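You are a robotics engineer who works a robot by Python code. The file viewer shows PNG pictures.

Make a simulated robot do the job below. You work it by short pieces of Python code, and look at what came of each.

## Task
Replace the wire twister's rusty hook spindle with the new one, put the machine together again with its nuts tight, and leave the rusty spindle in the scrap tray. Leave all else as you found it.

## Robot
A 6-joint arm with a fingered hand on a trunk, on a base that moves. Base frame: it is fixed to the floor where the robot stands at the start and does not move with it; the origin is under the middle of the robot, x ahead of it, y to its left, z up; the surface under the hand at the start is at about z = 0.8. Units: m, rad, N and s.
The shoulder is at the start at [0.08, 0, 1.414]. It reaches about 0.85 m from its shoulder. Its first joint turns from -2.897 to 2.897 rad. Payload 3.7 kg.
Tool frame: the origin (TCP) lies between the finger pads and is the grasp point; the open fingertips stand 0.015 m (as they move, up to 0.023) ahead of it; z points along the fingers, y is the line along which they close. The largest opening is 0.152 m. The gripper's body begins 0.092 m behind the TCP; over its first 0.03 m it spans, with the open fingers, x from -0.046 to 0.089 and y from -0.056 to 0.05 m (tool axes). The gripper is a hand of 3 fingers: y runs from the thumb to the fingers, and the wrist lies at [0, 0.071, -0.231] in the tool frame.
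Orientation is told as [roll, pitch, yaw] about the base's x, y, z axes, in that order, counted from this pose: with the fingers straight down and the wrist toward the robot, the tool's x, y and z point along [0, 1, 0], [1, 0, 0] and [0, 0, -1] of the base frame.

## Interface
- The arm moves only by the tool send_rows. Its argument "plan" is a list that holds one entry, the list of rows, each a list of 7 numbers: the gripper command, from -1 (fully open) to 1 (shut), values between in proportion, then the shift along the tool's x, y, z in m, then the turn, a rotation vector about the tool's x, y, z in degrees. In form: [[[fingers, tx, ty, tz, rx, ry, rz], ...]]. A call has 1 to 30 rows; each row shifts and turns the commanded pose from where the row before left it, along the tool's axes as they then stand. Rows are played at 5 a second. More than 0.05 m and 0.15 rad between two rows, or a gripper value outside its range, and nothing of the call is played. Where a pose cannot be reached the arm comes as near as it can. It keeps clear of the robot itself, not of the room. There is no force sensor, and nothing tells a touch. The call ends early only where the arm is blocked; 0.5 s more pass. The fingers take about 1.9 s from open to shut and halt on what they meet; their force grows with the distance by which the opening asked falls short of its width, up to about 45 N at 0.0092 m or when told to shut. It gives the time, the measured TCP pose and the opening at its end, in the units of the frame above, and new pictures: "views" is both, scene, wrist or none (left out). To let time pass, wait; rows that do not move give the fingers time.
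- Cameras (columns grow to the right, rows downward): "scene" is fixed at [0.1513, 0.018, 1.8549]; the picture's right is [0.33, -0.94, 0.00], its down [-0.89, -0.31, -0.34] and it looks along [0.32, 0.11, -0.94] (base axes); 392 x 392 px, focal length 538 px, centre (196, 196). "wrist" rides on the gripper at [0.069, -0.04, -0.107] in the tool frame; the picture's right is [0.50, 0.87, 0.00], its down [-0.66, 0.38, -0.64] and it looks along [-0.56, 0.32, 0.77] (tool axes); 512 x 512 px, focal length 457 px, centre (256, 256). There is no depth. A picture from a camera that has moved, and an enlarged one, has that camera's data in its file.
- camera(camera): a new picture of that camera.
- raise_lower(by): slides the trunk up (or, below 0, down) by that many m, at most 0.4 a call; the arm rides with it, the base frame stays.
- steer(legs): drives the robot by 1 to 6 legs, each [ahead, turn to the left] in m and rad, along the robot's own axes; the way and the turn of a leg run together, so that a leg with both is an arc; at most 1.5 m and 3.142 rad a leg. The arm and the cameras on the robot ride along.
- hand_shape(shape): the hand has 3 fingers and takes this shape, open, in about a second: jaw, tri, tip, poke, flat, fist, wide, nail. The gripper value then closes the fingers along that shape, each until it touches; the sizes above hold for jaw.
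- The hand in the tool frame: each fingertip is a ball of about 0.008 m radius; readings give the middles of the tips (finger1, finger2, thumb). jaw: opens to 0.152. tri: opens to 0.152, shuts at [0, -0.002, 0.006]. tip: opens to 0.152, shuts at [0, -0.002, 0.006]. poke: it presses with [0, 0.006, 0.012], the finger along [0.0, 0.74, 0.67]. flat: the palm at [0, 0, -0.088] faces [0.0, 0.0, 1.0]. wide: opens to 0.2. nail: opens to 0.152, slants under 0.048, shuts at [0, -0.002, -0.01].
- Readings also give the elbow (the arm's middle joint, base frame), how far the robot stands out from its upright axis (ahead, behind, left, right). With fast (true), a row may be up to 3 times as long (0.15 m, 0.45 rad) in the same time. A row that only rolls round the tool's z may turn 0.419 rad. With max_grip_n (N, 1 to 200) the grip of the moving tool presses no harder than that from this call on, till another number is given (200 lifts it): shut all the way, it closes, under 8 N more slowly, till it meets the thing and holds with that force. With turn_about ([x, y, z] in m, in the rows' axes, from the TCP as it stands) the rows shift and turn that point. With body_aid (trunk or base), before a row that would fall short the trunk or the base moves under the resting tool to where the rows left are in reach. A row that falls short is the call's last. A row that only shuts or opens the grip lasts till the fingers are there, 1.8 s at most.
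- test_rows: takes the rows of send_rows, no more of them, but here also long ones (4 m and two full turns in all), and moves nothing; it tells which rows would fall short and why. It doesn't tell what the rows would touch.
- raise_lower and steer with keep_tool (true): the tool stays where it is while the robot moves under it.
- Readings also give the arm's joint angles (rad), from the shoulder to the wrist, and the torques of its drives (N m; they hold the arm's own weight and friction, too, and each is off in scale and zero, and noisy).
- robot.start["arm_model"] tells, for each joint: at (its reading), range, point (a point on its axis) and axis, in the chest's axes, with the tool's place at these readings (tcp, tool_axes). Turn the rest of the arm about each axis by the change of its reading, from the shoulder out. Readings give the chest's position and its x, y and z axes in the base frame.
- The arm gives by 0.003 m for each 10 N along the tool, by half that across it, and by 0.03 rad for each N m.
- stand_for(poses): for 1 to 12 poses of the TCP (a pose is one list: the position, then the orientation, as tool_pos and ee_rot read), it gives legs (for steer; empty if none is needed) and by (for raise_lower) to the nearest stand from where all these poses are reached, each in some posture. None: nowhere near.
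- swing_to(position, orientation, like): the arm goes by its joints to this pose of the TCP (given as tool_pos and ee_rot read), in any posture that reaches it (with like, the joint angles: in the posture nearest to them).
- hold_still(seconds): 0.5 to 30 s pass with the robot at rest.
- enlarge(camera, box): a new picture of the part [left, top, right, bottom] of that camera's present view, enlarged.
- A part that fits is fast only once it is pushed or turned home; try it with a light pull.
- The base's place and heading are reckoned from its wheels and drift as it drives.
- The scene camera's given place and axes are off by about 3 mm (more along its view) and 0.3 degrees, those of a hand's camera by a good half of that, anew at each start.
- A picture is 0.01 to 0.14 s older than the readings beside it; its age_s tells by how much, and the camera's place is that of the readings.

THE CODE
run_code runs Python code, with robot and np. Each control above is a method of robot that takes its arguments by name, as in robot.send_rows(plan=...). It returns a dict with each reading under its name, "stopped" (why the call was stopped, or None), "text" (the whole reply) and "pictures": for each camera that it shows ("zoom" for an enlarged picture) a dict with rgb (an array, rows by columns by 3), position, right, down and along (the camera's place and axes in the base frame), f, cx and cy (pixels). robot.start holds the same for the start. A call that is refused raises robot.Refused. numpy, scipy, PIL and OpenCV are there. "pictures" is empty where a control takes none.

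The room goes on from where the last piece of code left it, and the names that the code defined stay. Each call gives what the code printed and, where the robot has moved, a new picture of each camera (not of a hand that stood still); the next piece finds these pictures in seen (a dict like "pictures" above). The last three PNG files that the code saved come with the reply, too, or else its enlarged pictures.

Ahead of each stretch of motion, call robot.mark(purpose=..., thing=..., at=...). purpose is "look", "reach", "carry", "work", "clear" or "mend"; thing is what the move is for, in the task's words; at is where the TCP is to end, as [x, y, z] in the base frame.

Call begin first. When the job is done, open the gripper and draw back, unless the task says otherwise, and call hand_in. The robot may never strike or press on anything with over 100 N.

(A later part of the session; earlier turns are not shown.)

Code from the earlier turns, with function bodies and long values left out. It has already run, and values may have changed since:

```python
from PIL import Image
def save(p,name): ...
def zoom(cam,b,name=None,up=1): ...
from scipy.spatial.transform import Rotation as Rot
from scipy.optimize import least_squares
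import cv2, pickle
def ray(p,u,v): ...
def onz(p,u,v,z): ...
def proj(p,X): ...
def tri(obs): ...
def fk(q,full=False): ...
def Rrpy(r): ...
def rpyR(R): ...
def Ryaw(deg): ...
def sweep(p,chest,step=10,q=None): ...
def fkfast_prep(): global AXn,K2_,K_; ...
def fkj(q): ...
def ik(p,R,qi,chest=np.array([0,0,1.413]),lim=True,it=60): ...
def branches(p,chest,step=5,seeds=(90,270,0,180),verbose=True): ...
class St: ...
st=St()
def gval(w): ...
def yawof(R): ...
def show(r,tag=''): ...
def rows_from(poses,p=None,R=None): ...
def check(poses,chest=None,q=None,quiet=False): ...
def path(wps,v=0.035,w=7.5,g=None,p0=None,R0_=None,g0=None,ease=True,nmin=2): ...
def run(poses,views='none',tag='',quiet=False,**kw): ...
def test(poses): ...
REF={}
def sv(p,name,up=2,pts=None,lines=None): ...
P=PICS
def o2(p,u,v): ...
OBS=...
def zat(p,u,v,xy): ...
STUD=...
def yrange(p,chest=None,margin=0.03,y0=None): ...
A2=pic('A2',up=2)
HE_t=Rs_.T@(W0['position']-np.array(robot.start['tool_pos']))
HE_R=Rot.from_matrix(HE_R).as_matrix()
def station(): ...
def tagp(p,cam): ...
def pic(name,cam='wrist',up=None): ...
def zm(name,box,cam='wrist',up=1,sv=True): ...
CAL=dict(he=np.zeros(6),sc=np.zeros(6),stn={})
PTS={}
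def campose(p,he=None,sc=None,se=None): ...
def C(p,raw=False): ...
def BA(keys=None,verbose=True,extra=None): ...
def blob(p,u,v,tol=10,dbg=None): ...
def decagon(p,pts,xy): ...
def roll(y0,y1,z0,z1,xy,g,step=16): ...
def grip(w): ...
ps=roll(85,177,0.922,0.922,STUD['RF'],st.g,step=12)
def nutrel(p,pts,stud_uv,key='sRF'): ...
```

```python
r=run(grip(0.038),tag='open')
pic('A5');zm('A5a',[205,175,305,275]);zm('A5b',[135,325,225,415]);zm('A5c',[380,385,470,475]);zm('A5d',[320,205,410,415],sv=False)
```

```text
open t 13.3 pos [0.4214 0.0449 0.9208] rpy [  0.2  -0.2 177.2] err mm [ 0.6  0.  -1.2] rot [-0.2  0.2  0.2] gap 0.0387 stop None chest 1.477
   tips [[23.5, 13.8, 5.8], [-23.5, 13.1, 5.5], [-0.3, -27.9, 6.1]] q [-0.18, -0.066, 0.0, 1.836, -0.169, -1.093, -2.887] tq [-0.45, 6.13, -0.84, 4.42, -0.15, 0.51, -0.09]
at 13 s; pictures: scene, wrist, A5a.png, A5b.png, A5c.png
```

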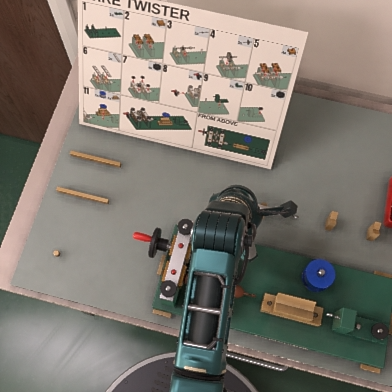

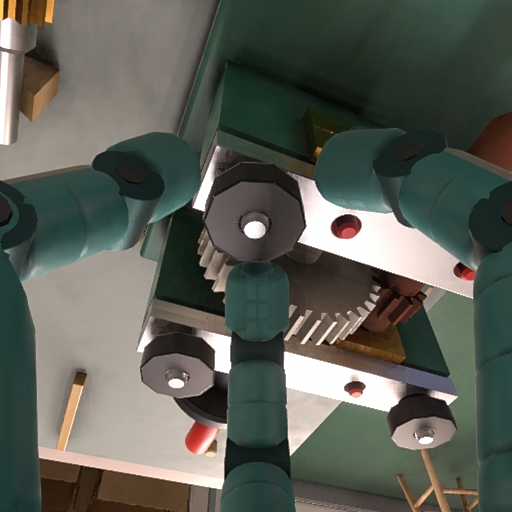

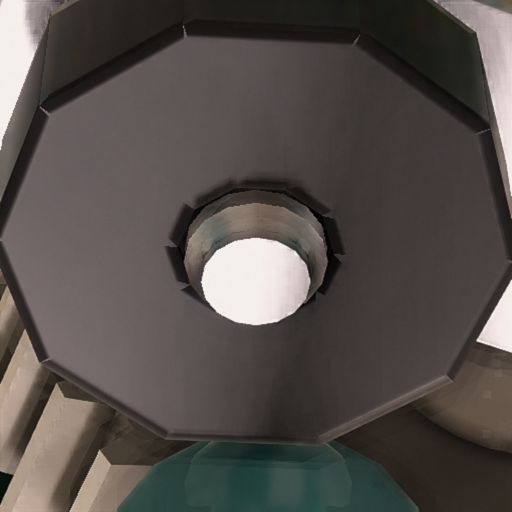

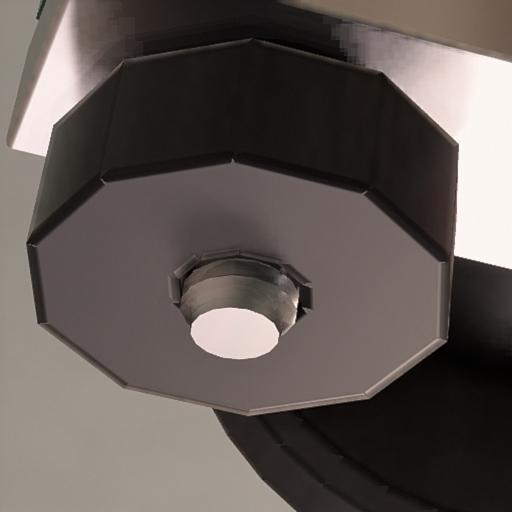

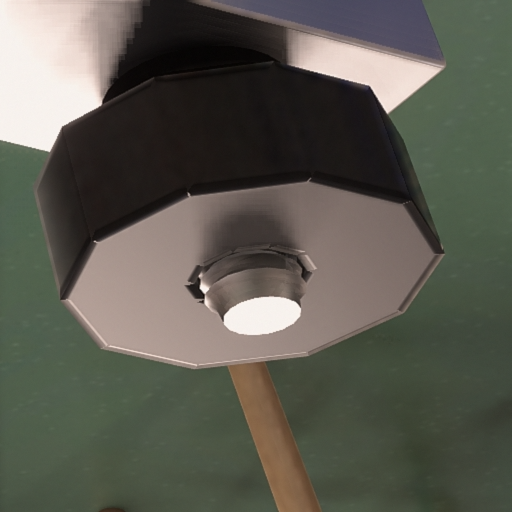

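```python
OBS['sRF'].append((P['A5a'],256,281.3));OBS['sLF'].append((P['A5b'],234.8,333.3));OBS['sLN']=[o2(REF[2],462,337),(P['A5c'],262,315.5)]
BA()
nutrel(P['A5a'],[(184,22),(360,29),(490,129),(452,381),(324,443),(165,439),(42,364),(0,238),(40,107)],(256,281.3))
zm('A5e',[320,200,490,370],up=2);zm('A5f',[315,360,395,440])
```

```text
cost 2.7 he [-1.14  0.1  -0.04] [-0.05  0.   -0.05] sc [ 1.7  -1.71 -0.21] [ 0.01  0.23 -0.04]
 stn 1 [-0.19 -0.11  0.03] [ 0.02 -0.    0.04]
 stn 2 [ 0.14  0.11 -0.19] [-0.02 -0.01  0.  ]
 stn 3 [-0.   -0.12  0.05] [ 0.01  0.01 -0.02]
 stn 6 [0.03 0.16 0.11] [0.   0.   0.01]
  sRN [0.3062 0.0348 0.9258] 2
  sLF [0.4153 0.1243 0.9256] 4
  pRN [0.3392 0.038  0.9099] 2
  pRF [0.3889 0.042  0.9095] 4
  pLN [0.3321 0.1177 0.9097] 2
  hRN [0.339  0.0374 0.9067] 2
  hRF [0.3888 0.0418 0.9065] 2
  cRN_nr [0.3217 0.0181 0.8968] 2
  cRN_fr [0.3591 0.0212 0.897 ] 2
  cRF_nr [0.3713 0.022  0.8973] 2
  cRF_fr [0.409  0.0254 0.8966] 2
  cLN_nr [0.315  0.0979 0.8962] 2
  cLN_fr [0.3526 0.1008 0.8967] 2
  peg [0.3067 0.3576 0.8232] 2
  sRF [0.4218 0.0444 0.9254] 4
  sLN [0.2995 0.1146 0.9252] 2
nut top - stud top mm -3.0 angle 24.0 r 15.0 res 0.59 cam off [0. 0. 0.]
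at 13 s; pictures: A5e.png, A5f.png
```

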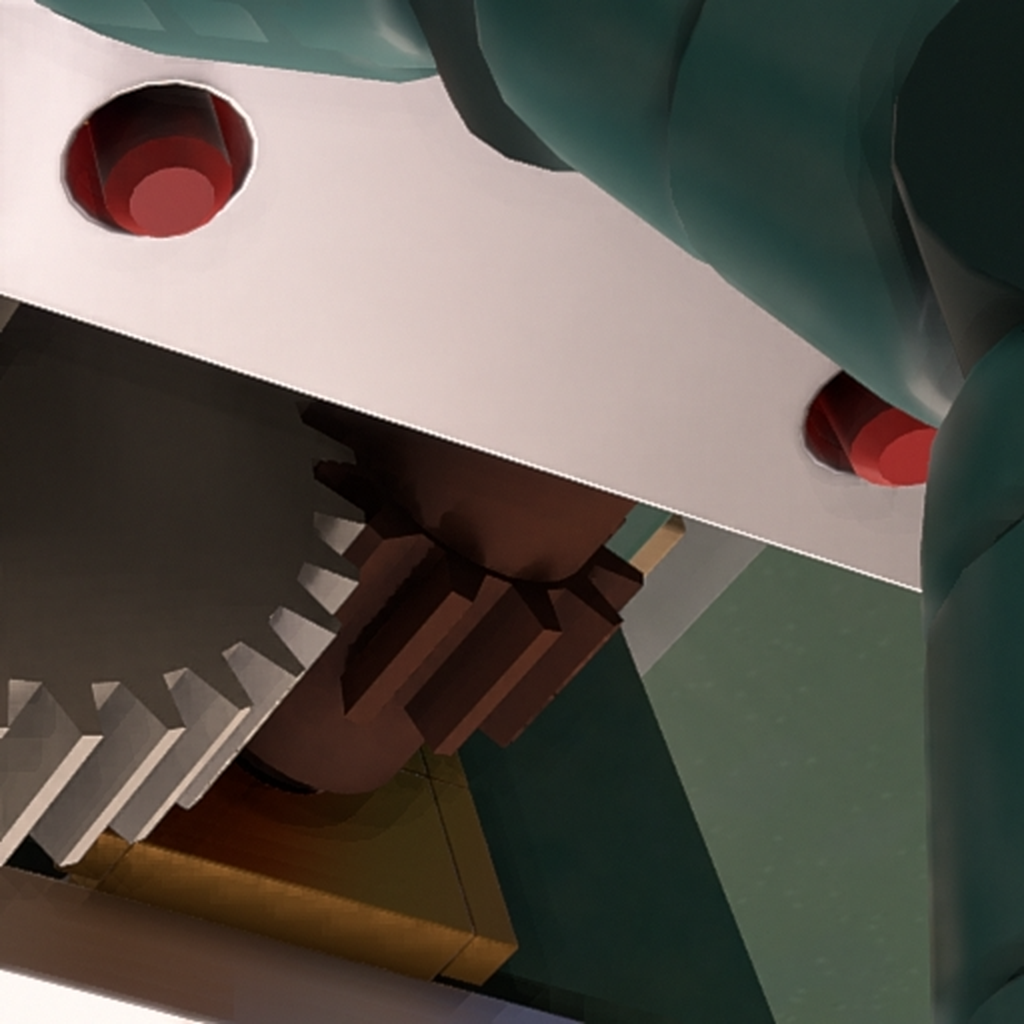

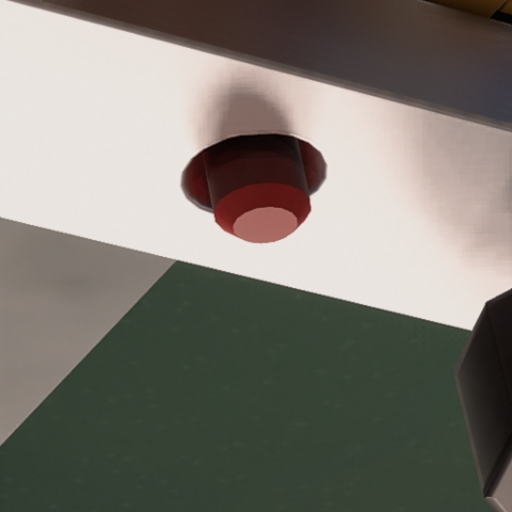

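```python
OBS['pRF'].append(o2(P['A5e'],172,200));OBS['hRF'].append(o2(P['A5e'],158,159));OBS['pLN'].append((P['A5f'],265,225))
BA(verbose=False)
for k in STUD: STUD[k]=PTS['s'+k][:2].copy()
print(STUD)
def fkerr(r=None):
    r=st.r if r is None else r
    a,b=fk(np.array(r['joint angles']));return ((a+np.array([0,0,CHZ])-st.p)*1000).round(1),np.degrees(Rot.from_matrix(b@st.R.T).as_rotvec()).round(1)
CHZ=1.478
def brief(tag):
    r=st.r;e,w=fkerr();print(tag,'t',r['time'],'fk',e,w,'rd',((np.array(r['tool_pos'])-st.p)*1000).round(1),'gap',r['finger_gap'],'tq',r['joint torques'],'ch',r['chest position'][2])
def stroke(xy,ya,yb,z,wgrip,dz,wopen=0.038,step=16):
    """from wherever on the nut: let go, roll to ya, grip, roll to yb while shifting by dz"""
    ps=[]
    if st.g>gval(wopen)+1e-6: ps+=grip(wopen)
    y=yawof(st.R)
    if abs(y-ya)>0.5: ps+=roll(y,ya,st.p[2],z,xy,gval(wopen),step=20)
    ps+=[(np.array([*xy,z]),Ryaw(ya),gval(wgrip))]
    ps+=roll(ya,yb,z,z+dz,xy,gval(wgrip),step=step)
    return ps
brief('now')
TURN=dict(RF=92)
robot.mark(purpose='work',thing='far right nut',at=[*STUD['RF'],0.924])
ps=stroke(STUD['RF'],83,179,0.9225,0.023,0.0025);check(ps)
r=run(ps,tag='s2',quiet=True);TURN['RF']+=96;brief('s2')
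zm('n1',[205,175,305,275])
```

```text
{'RF': array([0.4218, 0.0444]), 'RN': array([0.3061, 0.0348]), 'LN': array([0.2994, 0.1146]), 'LF': array([0.4152, 0.1243])}
now t 13.3 fk [0.8 0.3 0. ] [-0.2  0.1  0.1] rd [ 0.6  0.  -1.2] gap 0.0387 tq [-0.45, 6.13, -0.84, 4.42, -0.15, 0.51, -0.09] ch 1.477
  check: n 14 worst 0.0 margin 0.048 max dq 0.38 end q [-0.16 -0.07  0.    1.85 -0.13 -1.1  -2.94]
s2 t 17.6 fk [-0.5  0.1 -2.4] [-0.1 -0.2  0.2] rd [ 1.5 -0.9 -3. ] gap 0.0277 tq [-0.84, 8.56, -0.13, 7.74, 0.29, 1.48, 0.23] ch 1.4775
at 18 s; pictures: scene, wrist, n1.png
```

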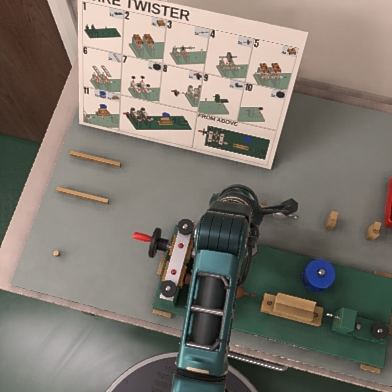

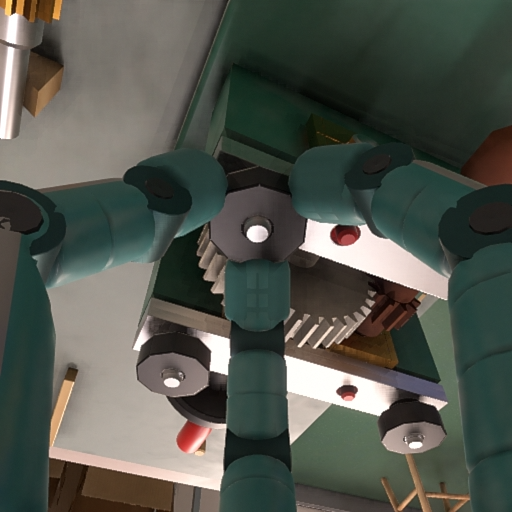

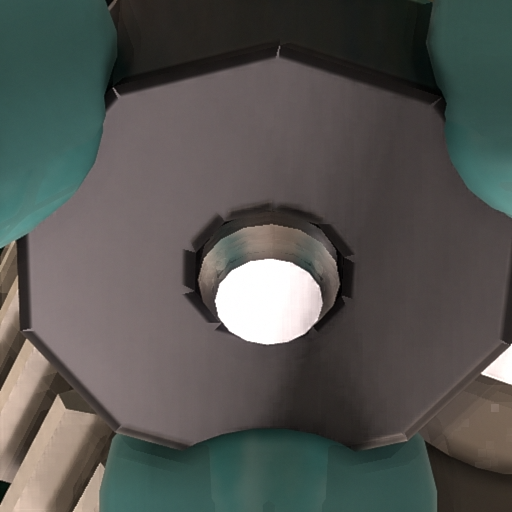

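```python
def unscrew(k,ya,yb,nmax,w=0.023):
    for i in range(nmax):
        z=0.9220+TURN[k]/360*0.00125
        ps=stroke(STUD[k],ya,yb,z,w,0.0025)
        assert check(ps,quiet=True)[0]<5e-4
        run(ps,tag='un'+k,quiet=True);TURN[k]+=yb-ya;brief('%s %d'%(k,TURN[k]))
        if fkerr()[0][2]>-1.1: return True
    return False
print(unscrew('RF',83,179,6))
zm('n1',[205,175,305,275])
```

```text
RF 284 t 22.8 fk [ 0.7  0.1 -2.5] [-0.4 -0.   0.1] rd [ 1.5 -0.4 -3.4] gap 0.0273 tq [-0.78, 8.56, -0.08, 8.15, 0.54, 1.34, 0.12] ch 1.4785
RF 380 t 27.9 fk [-0.4  0.6 -2.9] [-0.3  0.1  0.1] rd [ 1.4  0.4 -3.5] gap 0.0281 tq [0.54, 8.78, -0.57, 7.7, -0.02, 1.3, 0.01] ch 1.4786
RF 476 t 33.4 fk [ 0.1  0.4 -2.4] [-0. -0.  0.] rd [ 0.9  0.2 -3.5] gap 0.0282 tq [0.06, 8.63, -0.15, 8.23, -0.25, 1.69, -0.1] ch 1.4767
RF 572 t 38.9 fk [-0.4  0.4 -3.2] [-0.2 -0.1 -0.1] rd [ 1.9  0.8 -3.7] gap 0.0269 tq [0.3, 6.09, -0.74, 6.44, -0.16, 0.57, -0.3] ch 1.4779
RF 668 t 44.1 fk [ 1.1  0.5 -2.4] [ 0.1 -0.1  0.2] rd [ 1.3  1.3 -5. ] gap 0.0282 tq [0.94, 6.95, -0.72, 7.31, -0.56, 0.83, -0.41] ch 1.4776
RF 764 t 49.1 fk [ 0.2  0.9 -2.8] [-0.2 -0.1  0. ] rd [ 0.7  0.2 -3.2] gap 0.0276 tq [-0.01, 7.25, -0.42, 6.98, -0.06, 1.15, -0.15] ch 1.4779
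False
at 49 s; pictures: scene, wrist, n1.png
```

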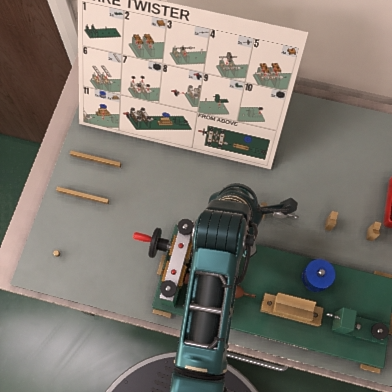

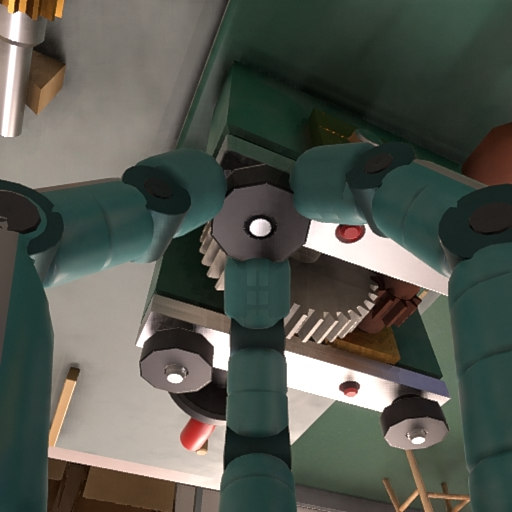

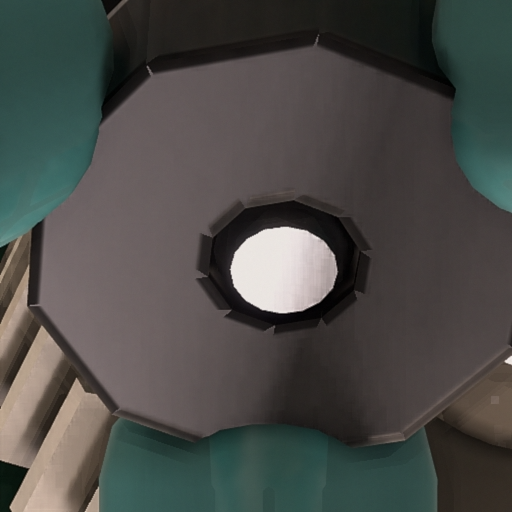

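```python
import time
t0=time.time()
print(unscrew('RF',83,179,5));print(time.time()-t0)
zm('n1',[205,175,305,275])
```

```text
RF 860 t 54.2 fk [ 0.5 -0.  -2.7] [-0.3  0.   0.2] rd [ 1.6 -0.2 -3.5] gap 0.027 tq [-0.75, 8.4, -0.07, 7.26, 0.56, 0.98, 0.08] ch 1.4768
RF 956 t 59.3 fk [ 0.   0.1 -2. ] [-0.2 -0.2  0.1] rd [ 1.4 -0.4 -3.4] gap 0.0269 tq [-0.87, 8.06, -0.18, 7.74, 0.52, 1.05, 0.1] ch 1.4772
RF 1052 t 64.4 fk [ 0.4  0.1 -2.4] [-0.2 -0.1  0.3] rd [ 1.5 -0.4 -3.8] gap 0.0275 tq [-0.72, 7.83, -0.07, 8.26, 0.61, 1.26, 0.04] ch 1.4771
RF 1148 t 69.5 fk [ 0.1  0.  -2.5] [-0.1  0.1 -0.2] rd [-0.3  0.8 -3.3] gap 0.0268 tq [0.03, 7.48, -0.24, 7.84, 0.02, 1.3, 0.14] ch 1.4772
RF 1244 t 74.6 fk [-0.6  0.3 -3.2] [-0.2 -0.   0.1] rd [ 0.8  0.3 -4.4] gap 0.0279 tq [-0.28, 10.95, -1.02, 9.42, 0.11, 2.07, -0.16] ch 1.4772
False
27.756223440170288
at 75 s; pictures: scene, wrist, n1.png
```

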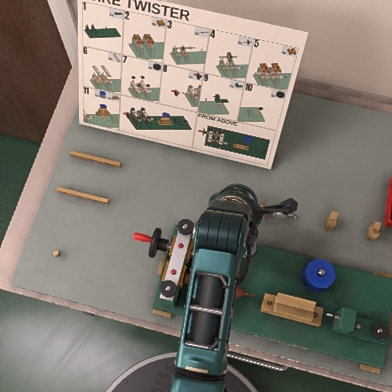

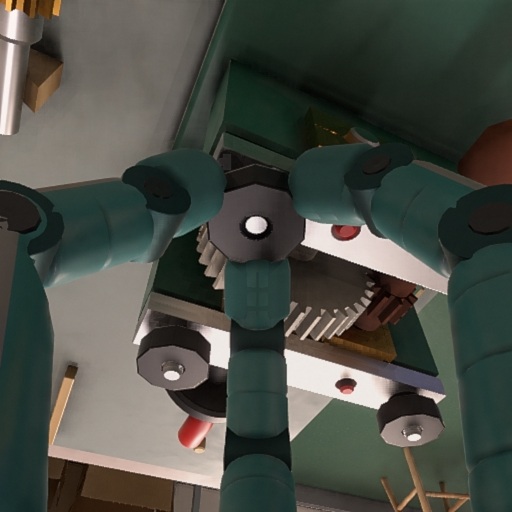

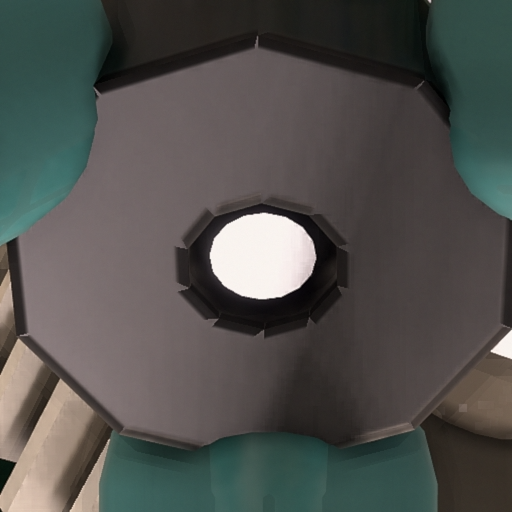

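```python
def toolray(p,u,v):
    he=CAL['he'];R=HE_R@Rot.from_rotvec(he[3:]).as_matrix();d=R@np.array([(u-p['cx'])/p['f'],(v-p['cy'])/p['f'],1]);return HE_t+he[:3],d/np.linalg.norm(d)
def toolproj(p,X):
    he=CAL['he'];R=HE_R@Rot.from_rotvec(he[3:]).as_matrix();c=(np.atleast_2d(X)-HE_t-he[:3])@R
    return np.stack([p['cx']+p['f']*c[:,0]/c[:,2],p['cy']+p['f']*c[:,1]/c[:,2]],-1),p['f']/c[:,2]
def infinger(p,u,v,ang,off):
    e=np.array([np.cos(np.radians(ang)),np.sin(np.radians(ang)),0]);n=np.array([-e[1],e[0],0]);o,d=toolray(p,u,v)
    if n@o<0:n=-n
    t=(off-n@o)/(n@d);X=o+t*d;return np.round([X@e*1000,X[2]*1000],1)
for off in (0.008,0.010):
    print('thumb',infinger(A2,257/2,345/2,-90,off),infinger(A2,0/2,418/2,-90,off),'f1',infinger(A2,818/2,300/2,30,off),infinger(A2,1030/2,428/2,30,off))
im=np.array(Image.fromarray(P['A3']['rgb']).resize((1024,1024),Image.LANCZOS))
uv,s=toolproj(P['A3'],P['A3']['tips'])
for (u,v),k in zip(uv,s): cv2.circle(im,(int(u*2),int(v*2)),int(k*0.008*2),(0,255,0),1,cv2.LINE_AA)
Image.fromarray(im).save('f.png')
print(st.r['fingertips'])
```

```text
thumb [ 38.5 -15.2] [ 55.4 -42.4] f1 [ 45.2 -10.4] [ 55.1 -43.3]
thumb [ 38.6 -18.2] [ 54.8 -44.6] f1 [ 45.  -13.6] [ 54.5 -45.4]
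[[0.0168, 0.0104, 0.0052], [-0.0168, 0.0099, 0.0049], [0.0001, -0.0198, 0.0048]]
at 75 s; pictures: f.png
```

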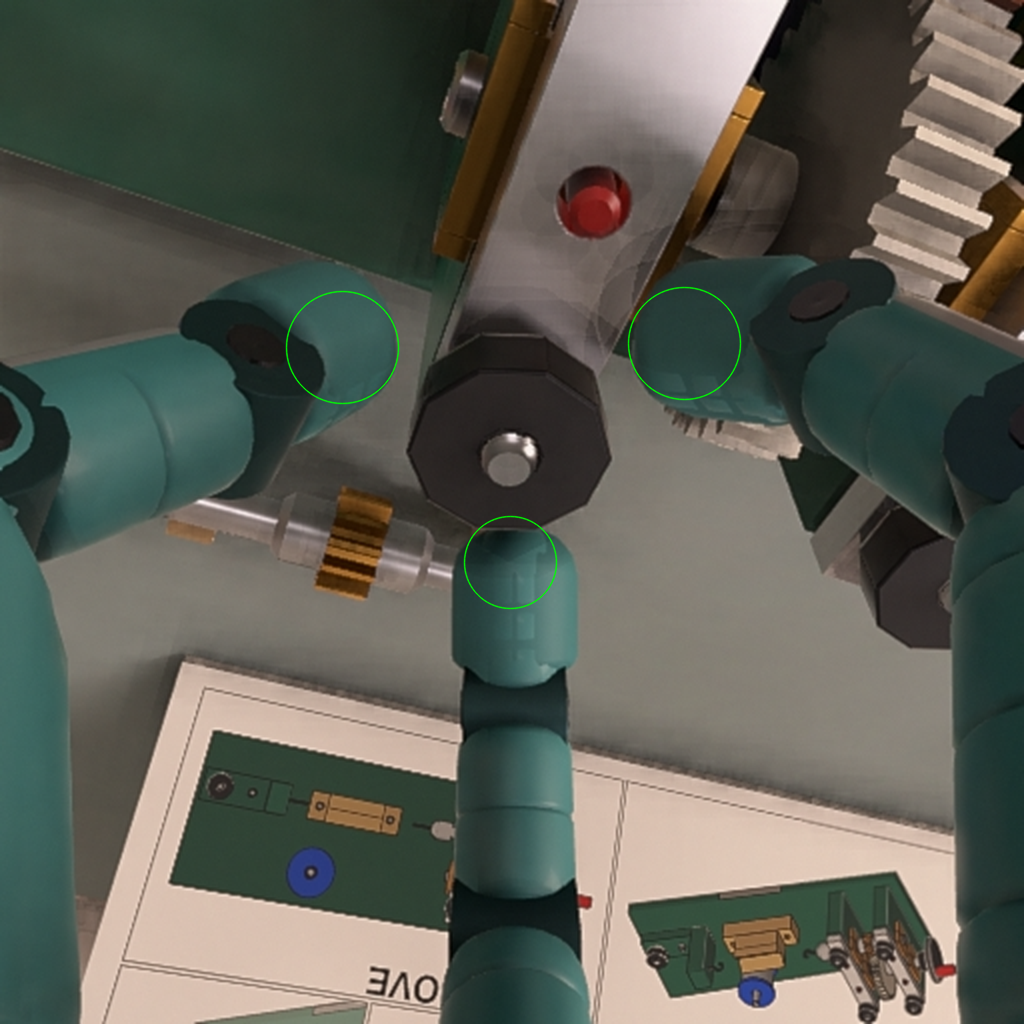

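```python
from scipy.ndimage import map_coordinates, gaussian_filter, binary_dilation
from scipy.optimize import minimize
def fingermask(rgb):
    a=rgb.astype(float);r_,g_,b_=a[...,0],a[...,1],a[...,2]
    m=(g_>r_*1.25+3)&(b_>r_*1.2+3)&(b_>0.84*g_)
    m=cv2.morphologyEx(m.astype(np.uint8),cv2.MORPH_OPEN,np.ones((5,5),np.uint8))
    return cv2.dilate(m,np.ones((9,9),np.uint8))>0
def gradimg(rgb,s):
    a=np.log(rgb.astype(float)+12)
    return [np.stack([gaussian_filter(a[...,c],s,order=o) for c in range(3)]) for o in((0,1),(1,0))]
def edgescore(c,G,mask,segs,n=10,cap=0.06):
    segs=np.asarray(segs);t=(np.arange(n)+.5)/n
    a=proj(c,segs[:,0]);b=proj(c,segs[:,1]);d=b-a;L=np.linalg.norm(d,axis=1);nr=np.stack([-d[:,1],d[:,0]],1)/(L[:,None]+1e-9)
    uv=(a[:,None]+d[:,None]*t[None,:,None]).reshape(-1,2)-0.5;nr=np.repeat(nr,n,0);w=np.repeat(np.linalg.norm(segs[:,1]-segs[:,0],axis=1),n)
    H,W=mask.shape;ok=(uv[:,0]>1)&(uv[:,0]<W-2)&(uv[:,1]>1)&(uv[:,1]<H-2)
    uv=uv[ok];nr=nr[ok];w=w[ok];ok=~mask[uv[:,1].round().astype(int),uv[:,0].round().astype(int)];uv=uv[ok];nr=nr[ok];w=w[ok]
    if len(uv)==0: return 0
    s=0
    for k in range(3):
        s=s+(map_coordinates(G[0][k],uv.T[::-1],order=1)*nr[:,0]+map_coordinates(G[1][k],uv.T[::-1],order=1)*nr[:,1])**2
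    return (w*np.tanh(np.sqrt(s/3)/cap)).sum()/n
NH=0.011
def nutsegs(c,X,a,Rn=None):
    an=a+np.arange(11)*np.pi/5;Rn=np.eye(3) if Rn is None else Rn
    e=np.stack([np.cos(an),np.sin(an),0*an],1)@Rn.T;up=Rn[:,2];T=X+0.015*e;segs=[(T[i],T[i+1]) for i in range(10)]
    for i in range(10):
        if (e[i]+e[i+1])@(c['position']-T[i])>0: segs+=[(T[i]-NH*up,T[i+1]-NH*up)]
    an=a+np.arange(11)*np.pi/5+np.pi/10;Hh=X+0.0052*np.stack([np.cos(an),np.sin(an),0*an],1)@Rn.T
    segs+=[(Hh[i],Hh[i+1]) for i in range(10)]
    return segs
def fitnut(p,xy,zr,name=None,c=None,lat=(-.001,0,.001)):
    c=C(p) if c is None else c;mask=fingermask(p['rgb']);G=gradimg(p['rgb'],3.0);G2=gradimg(p['rgb'],1.5)
    e=np.array(c['right']);best=[]
    for z in np.arange(zr[0],zr[1],0.0005):
        for a in np.radians(np.arange(0,36,6)):
            for l in lat: best.append((edgescore(c,G,mask,nutsegs(c,np.array([*xy,z])+l*e,a),5,0.04),z,a,l))
    best.sort(reverse=True);out=[]
    for b in best[:3]:
        f=lambda x:-edgescore(c,G2,mask,nutsegs(c,np.array([*xy,x[0]/1000])+x[2]/1000*e,x[1]/10))
        x0=np.array([b[1]*1000,b[2]*10,b[3]*1000]);s=minimize(f,x0,method='Nelder-Mead',options=dict(initial_simplex=[x0]+[x0+0.3*v for v in np.eye(3)],xatol=.02,fatol=1e-5));out.append((s.fun,s.x))
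    fv,x=min(out,key=lambda o:o[0])
    if name: sv(c,name,1,lines=nutsegs(c,np.array([*xy,x[0]/1000])+x[2]/1000*e,x[1]/10))
    return round(x[0]/1000,4),round(np.degrees(x[1]/10)%36,1),round(x[2],1),round(-fv,3)
print(fitnut(P['A3a'],STUD['RF'],(0.918,0.935),'f1'),fitnut(P['A5a'],STUD['RF'],(0.918,0.935),'f2'),fitnut(P['A5b'],STUD['LF'],(0.918,0.935),'f3'))
```

```text
(np.float64(0.9218), np.float64(4.9), np.float64(0.1), np.float64(0.095)) (np.float64(0.9225), np.float64(24.7), np.float64(-0.1), np.float64(0.091)) (np.float64(0.9225), np.float64(4.9), np.float64(0.1), np.float64(0.109))
at 75 s; pictures: f1.png, f2.png, f3.png
```

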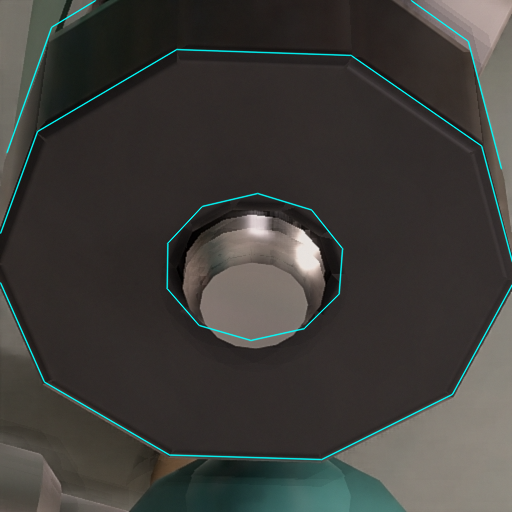

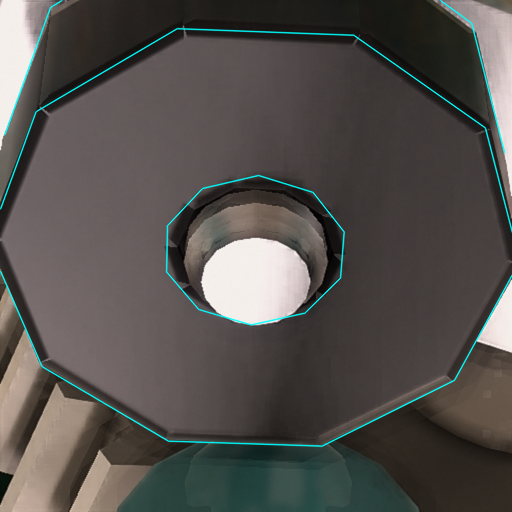

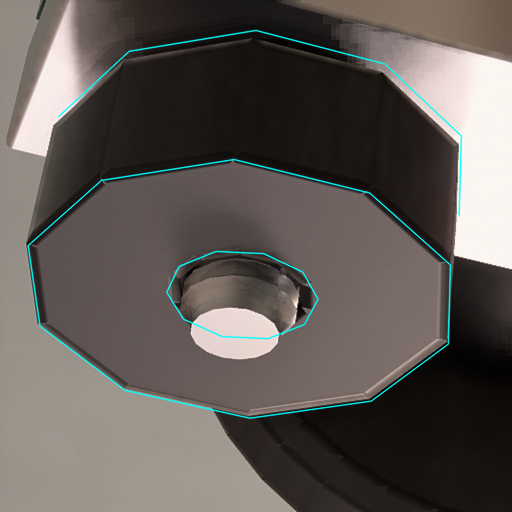

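```python
NH=0.0101
def tipoff(f,w):
    a=np.radians({1:30,2:150,3:270}[f]);rho=w/2+0.008;return np.array([rho*np.cos(a),rho*np.sin(a),0.0])
def crankpose(k,f,yaw,w,th,ztop,press,rad=0.010):
    R=Ryaw(yaw);tip=np.array([*(STUD[k]+rad*np.array([np.cos(np.radians(th)),np.sin(np.radians(th))])),ztop+0.014-press])
    return tip-R@tipoff(f,w),R,gval(w)
def orbit(k,f,yaw,w,th0,turns,ztop,press,ratio=1.0,n=12,rad=0.010):
    N=int(round(abs(turns)*n))
    return [crankpose(k,f,yaw,w,th0+360*turns*(i+1)/N,ztop+0.00125*ratio*turns*(i+1)/N,press,rad) for i in range(N)]
def nutzoom(k,z,name='nz',half=0.024,cam_p=None):
    p=pic('_w');c=C(p);X=np.array([*STUD[k],z-0.004]);u=proj(c,X);h=half*c['f']/((X-c['position'])@c['along'])
    h=round(h);x0=int(np.clip(u[0]-h,0,512-2*h));y0=int(np.clip(u[1]-h,0,512-2*h))
    return zm(name,[x0,y0,x0+2*h,y0+2*h],sv=False)
ztop=0.9265
c0=crankpose('RF',1,125,0.042,0,ztop,0.002)
robot.mark(purpose='work',thing='far right nut',at=list(c0[0]))
ps=[(st.p-[0,0,0.002],st.R,gval(0.042))]
ps+=path([((*STUD['RF'],0.945),160,gval(0.042)),(c0[0]+[0,0,0.007],125)],p0=ps[0][0],g0=ps[0][2],v=0.015,w=8)
ps+=[(c0[0]+[0,0,0.003],c0[1],c0[2]),c0]
check(ps)
run(ps,tag='touch');brief('touch')
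p=nutzoom('RF',ztop);print(fitnut(p,STUD['RF'],(0.920,0.935),'f1'))
```

```text
check: n 11 worst 0.0 margin 0.061 max dq 0.16 end q [-0.3   0.17  0.    1.62 -0.66 -1.54 -1.95]
touch t 77.2 pos [0.4604 0.0471 0.9391] rpy [  0.1   0.1 125.1] err mm [-0.3  0.1  0.6] rot [-0.1 -0.   0.1] gap 0.0431 stop None chest 1.4783
   tips [[25.6, 14.7, 5.0], [-25.0, 13.9, 5.1], [-0.3, -28.9, 5.9]] q [-0.298, 0.173, 0.0, 1.613, -0.658, -1.541, -1.95] tq [0.01, 7.7, -0.56, 4.25, -0.29, 0.47, -0.1]
touch t 77.2 fk [ 0.4 -0.1  0.5] [-0.   0.1  0.1] rd [-0.3  0.1  0.6] gap 0.0431 tq [0.01, 7.7, -0.56, 4.25, -0.29, 0.47, -0.1] ch 1.4783
(np.float64(0.9283), np.float64(12.4), np.float64(-0.5), np.float64(0.062))
at 77 s; pictures: scene, wrist, f1.png
```

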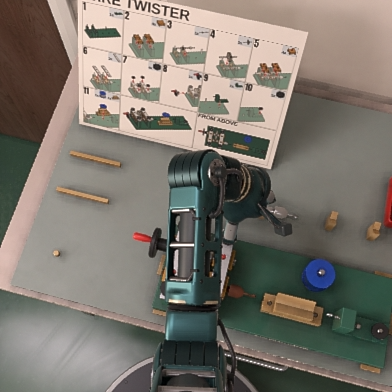

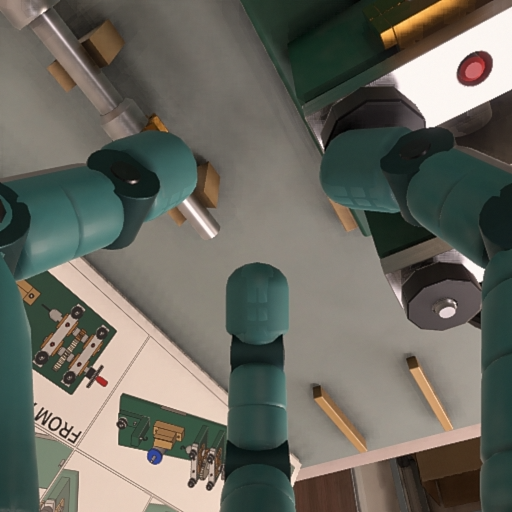

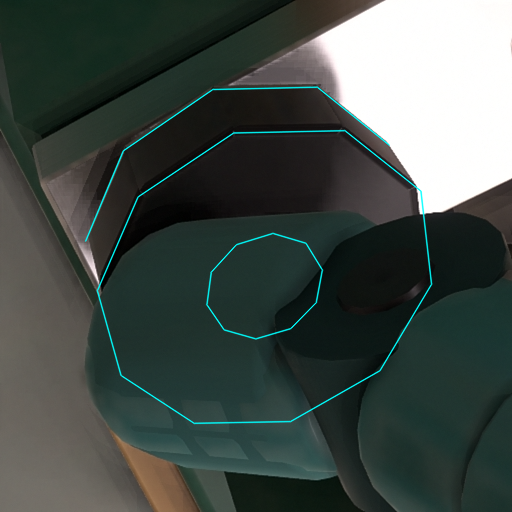

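```python
p=zm('B1',[282,0,512,230],sv=False)
ex=np.array([STUD['RF'][0]-STUD['RN'][0],STUD['RF'][1]-STUD['RN'][1],0]);ex/=np.linalg.norm(ex);ey=np.array([-ex[1],ex[0],0]);ez=np.array([0,0,1.])
print(ex,np.degrees(np.arctan2(ex[1],ex[0])),np.linalg.norm(STUD['RF']-STUD['RN']),np.linalg.norm(STUD['LF']-STUD['LN']),np.linalg.norm(STUD['LF']-STUD['RF']))
def circ(c,r,a=None,b=None,n=24):
    a=ex if a is None else a;b=ey if b is None else b;t=np.linspace(0,2*np.pi,n+1)[:,None];return np.array(c)+r*(np.cos(t)*a+np.sin(t)*b)
def boxl(c,hx,hy,z0,z1,a=None,b=None):
    a=ex if a is None else a;b=ey if b is None else b
    c=np.array([c[0],c[1],0]);q=[c+sx*hx*a+sy*hy*b for sx,sy in((1,1),(1,-1),(-1,-1),(-1,1),(1,1))];q=np.array(q)
    return [q+z0*ez,q+z1*ez]+[np.array([x+z0*ez,x+z1*ez]) for x in q[:4]]
mR=(STUD['RF']+STUD['RN'])/2
sv(C(p),'f1',2,lines=[circ(PTS['hRF'],0.0047),circ(PTS['pRF'],0.002)]+boxl(mR+0.058*ex[:2]*0.8,0.075-0.058*0.8,0.012,0.8965,0.9065))
sv(p,'f2',2)
```

```text
[0.9965 0.0832 0.    ] 4.7752164100450125 0.11602912055380879 0.11624137564412212 0.08015748314659961
at 77 s; pictures: f1.png, f2.png
```

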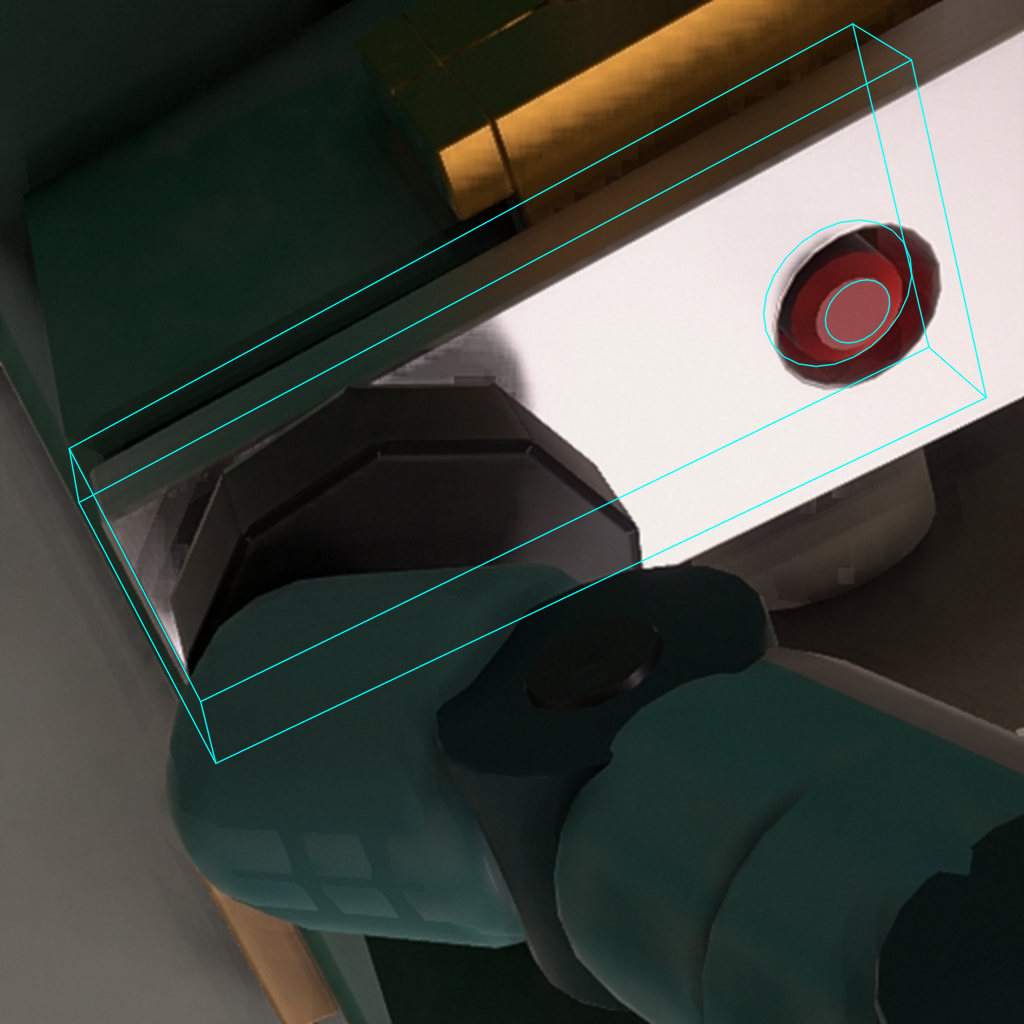

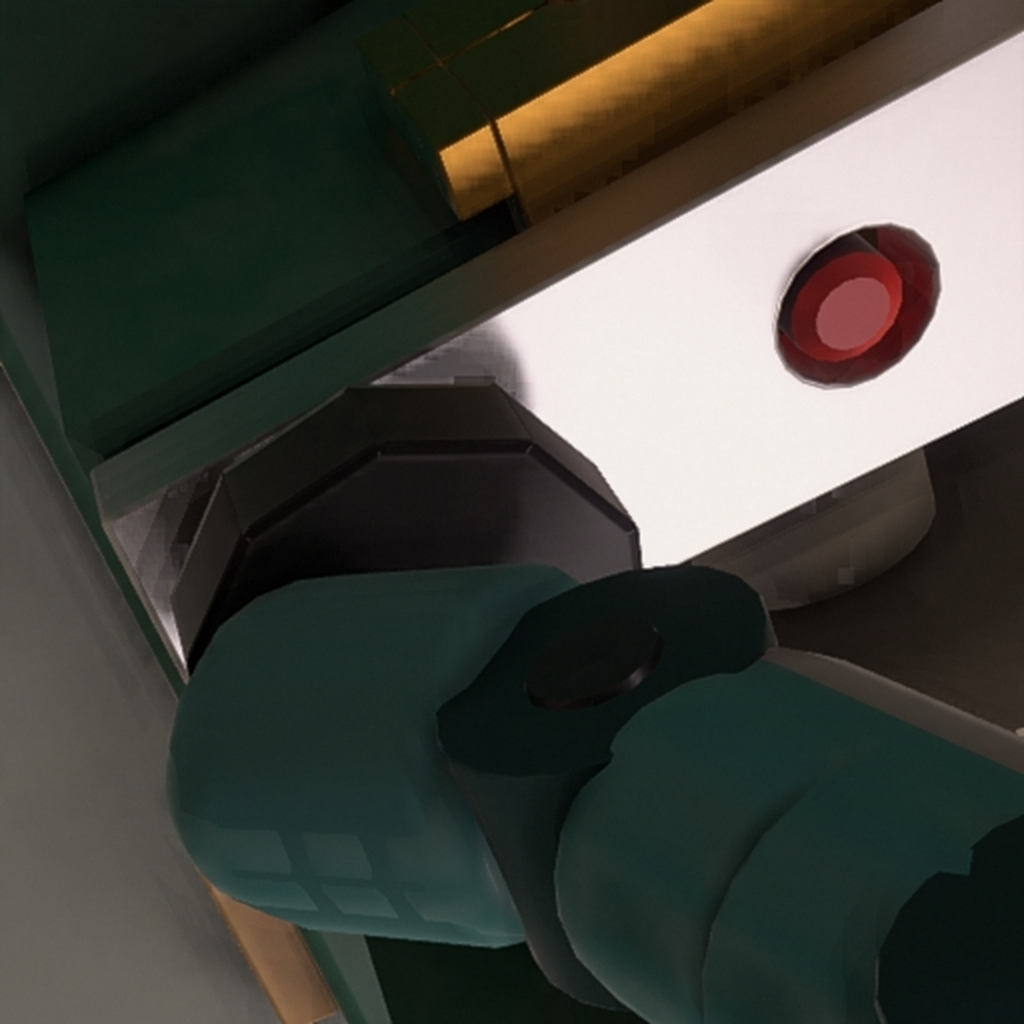

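```python
ps=orbit('RF',1,125,0.042,0,2,ztop,0.002,ratio=0.8)
robot.mark(purpose='work',thing='far right nut',at=list(ps[-1][0]))
check(ps);run(ps,tag='orbit');brief('orbit')
p=nutzoom('RF',ztop+0.002);print(fitnut(p,STUD['RF'],(0.924,0.938),'f1'))
p=zm('B2',[282,0,512,230],sv=False)
sv(C(p),'f2',2,lines=[circ(PTS['hRF'],0.0047),circ(PTS['pRF'],0.002)])
```

```text
check: n 24 worst 0.0 margin 0.433 max dq 0.02 end q [-0.3   0.18  0.    1.61 -0.66 -1.54 -1.95]
orbit t 82.5 pos [0.4629 0.0478 0.94  ] rpy [  0.2   0.1 125.1] err mm [ 2.2  0.8 -0.5] rot [-0.2  0.1  0.1] gap 0.0422 stop None chest 1.4772
   tips [[24.9, 15.5, 5.9], [-25.0, 13.9, 5.1], [-0.3, -28.9, 5.9]] q [-0.3, 0.176, 0.0, 1.614, -0.66, -1.546, -1.951] tq [-0.53, 8.66, -0.77, 4.45, -0.51, 0.22, -0.02]
orbit t 82.5 fk [ 1.   0.4 -0.1] [-0.1  0.1  0.1] rd [ 2.2  0.8 -0.5] gap 0.0422 tq [-0.53, 8.66, -0.77, 4.45, -0.51, 0.22, -0.02] ch 1.4772
(np.float64(0.9239), np.float64(10.7), np.float64(1.3), np.float64(0.079))
at 82 s; pictures: scene, wrist, f1.png, f2.png
```

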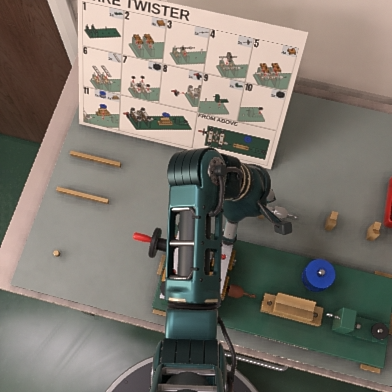

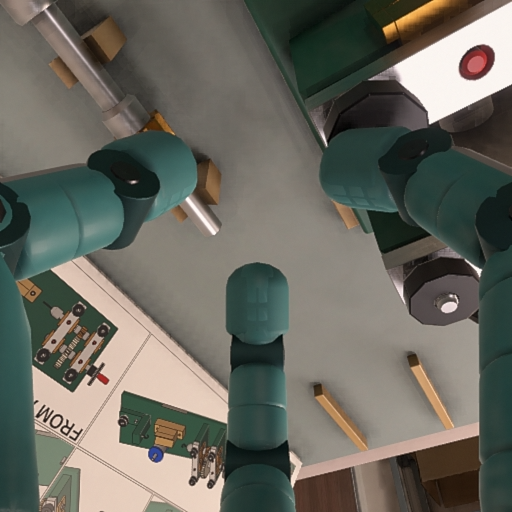

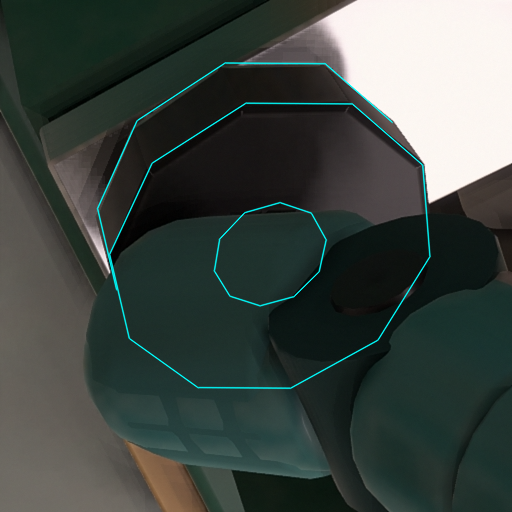

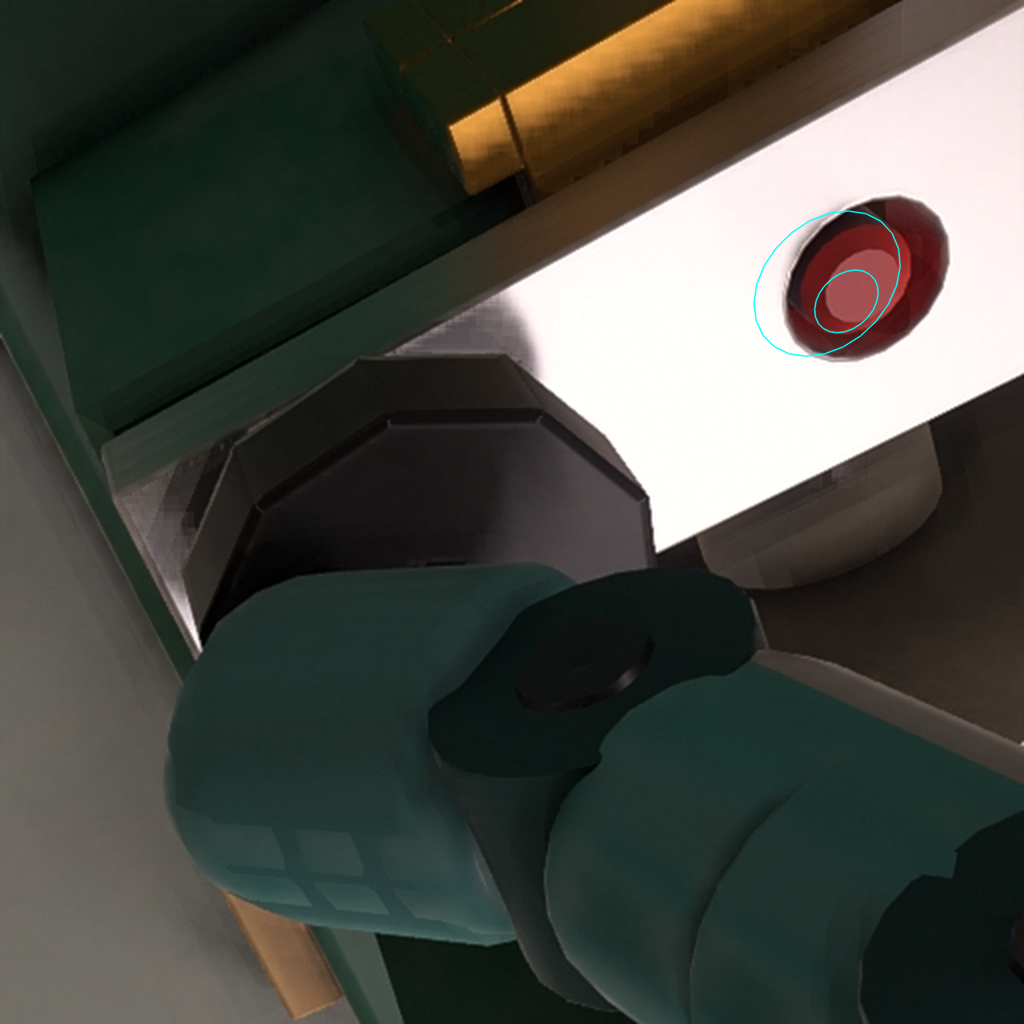

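```python
c0=crankpose('RF',1,125,0.042,0,ztop,0.0045,0.011)
ps=[c0,c0]+orbit('RF',1,125,0.042,0,1,ztop,0.0045,ratio=0.8,rad=0.011)
run(ps,tag='orbit');brief('orbit');show(st.r)
p=nutzoom('RF',ztop+0.002);print(fitnut(p,STUD['RF'],(0.924,0.938),'f1'))
p=zm('B3',[282,0,512,230],sv=False)
sv(C(p),'f2',2,lines=[circ(PTS['hRF'],0.0047),circ(PTS['pRF'],0.002)])
```

```text
orbit t 85.7 pos [0.4598 0.045  0.941 ] rpy [  0.7  -0.1 125.2] err mm [-1.9 -2.   4. ] rot [-0.3  0.6  0.2] gap 0.0431 stop None chest 1.478
   tips [[28.5, 16.6, 6.8], [-25.0, 13.9, 5.1], [-0.3, -28.9, 5.9]] q [-0.295, 0.182, 0.0, 1.606, -0.658, -1.55, -1.962] tq [-0.55, 8.2, -0.73, 3.77, 0.05, 1.11, 0.37]
orbit t 85.7 fk [-0.1 -1.4  3.2] [-0.3  0.7  0.2] rd [-1.9 -2.   4. ] gap 0.0431 tq [-0.55, 8.2, -0.73, 3.77, 0.05, 1.11, 0.37] ch 1.478
 t 85.7 pos [0.4598 0.045  0.941 ] rpy [  0.7  -0.1 125.2] err mm [-1.9 -2.   4. ] rot [-0.3  0.6  0.2] gap 0.0431 stop None chest 1.478
   tips [[28.5, 16.6, 6.8], [-25.0, 13.9, 5.1], [-0.3, -28.9, 5.9]] q [-0.295, 0.182, 0.0, 1.606, -0.658, -1.55, -1.962] tq [-0.55, 8.2, -0.73, 3.77, 0.05, 1.11, 0.37]
(np.float64(0.9294), np.float64(2.4), np.float64(-2.8), np.float64(0.065))
at 86 s; pictures: scene, wrist, f1.png, f2.png
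```

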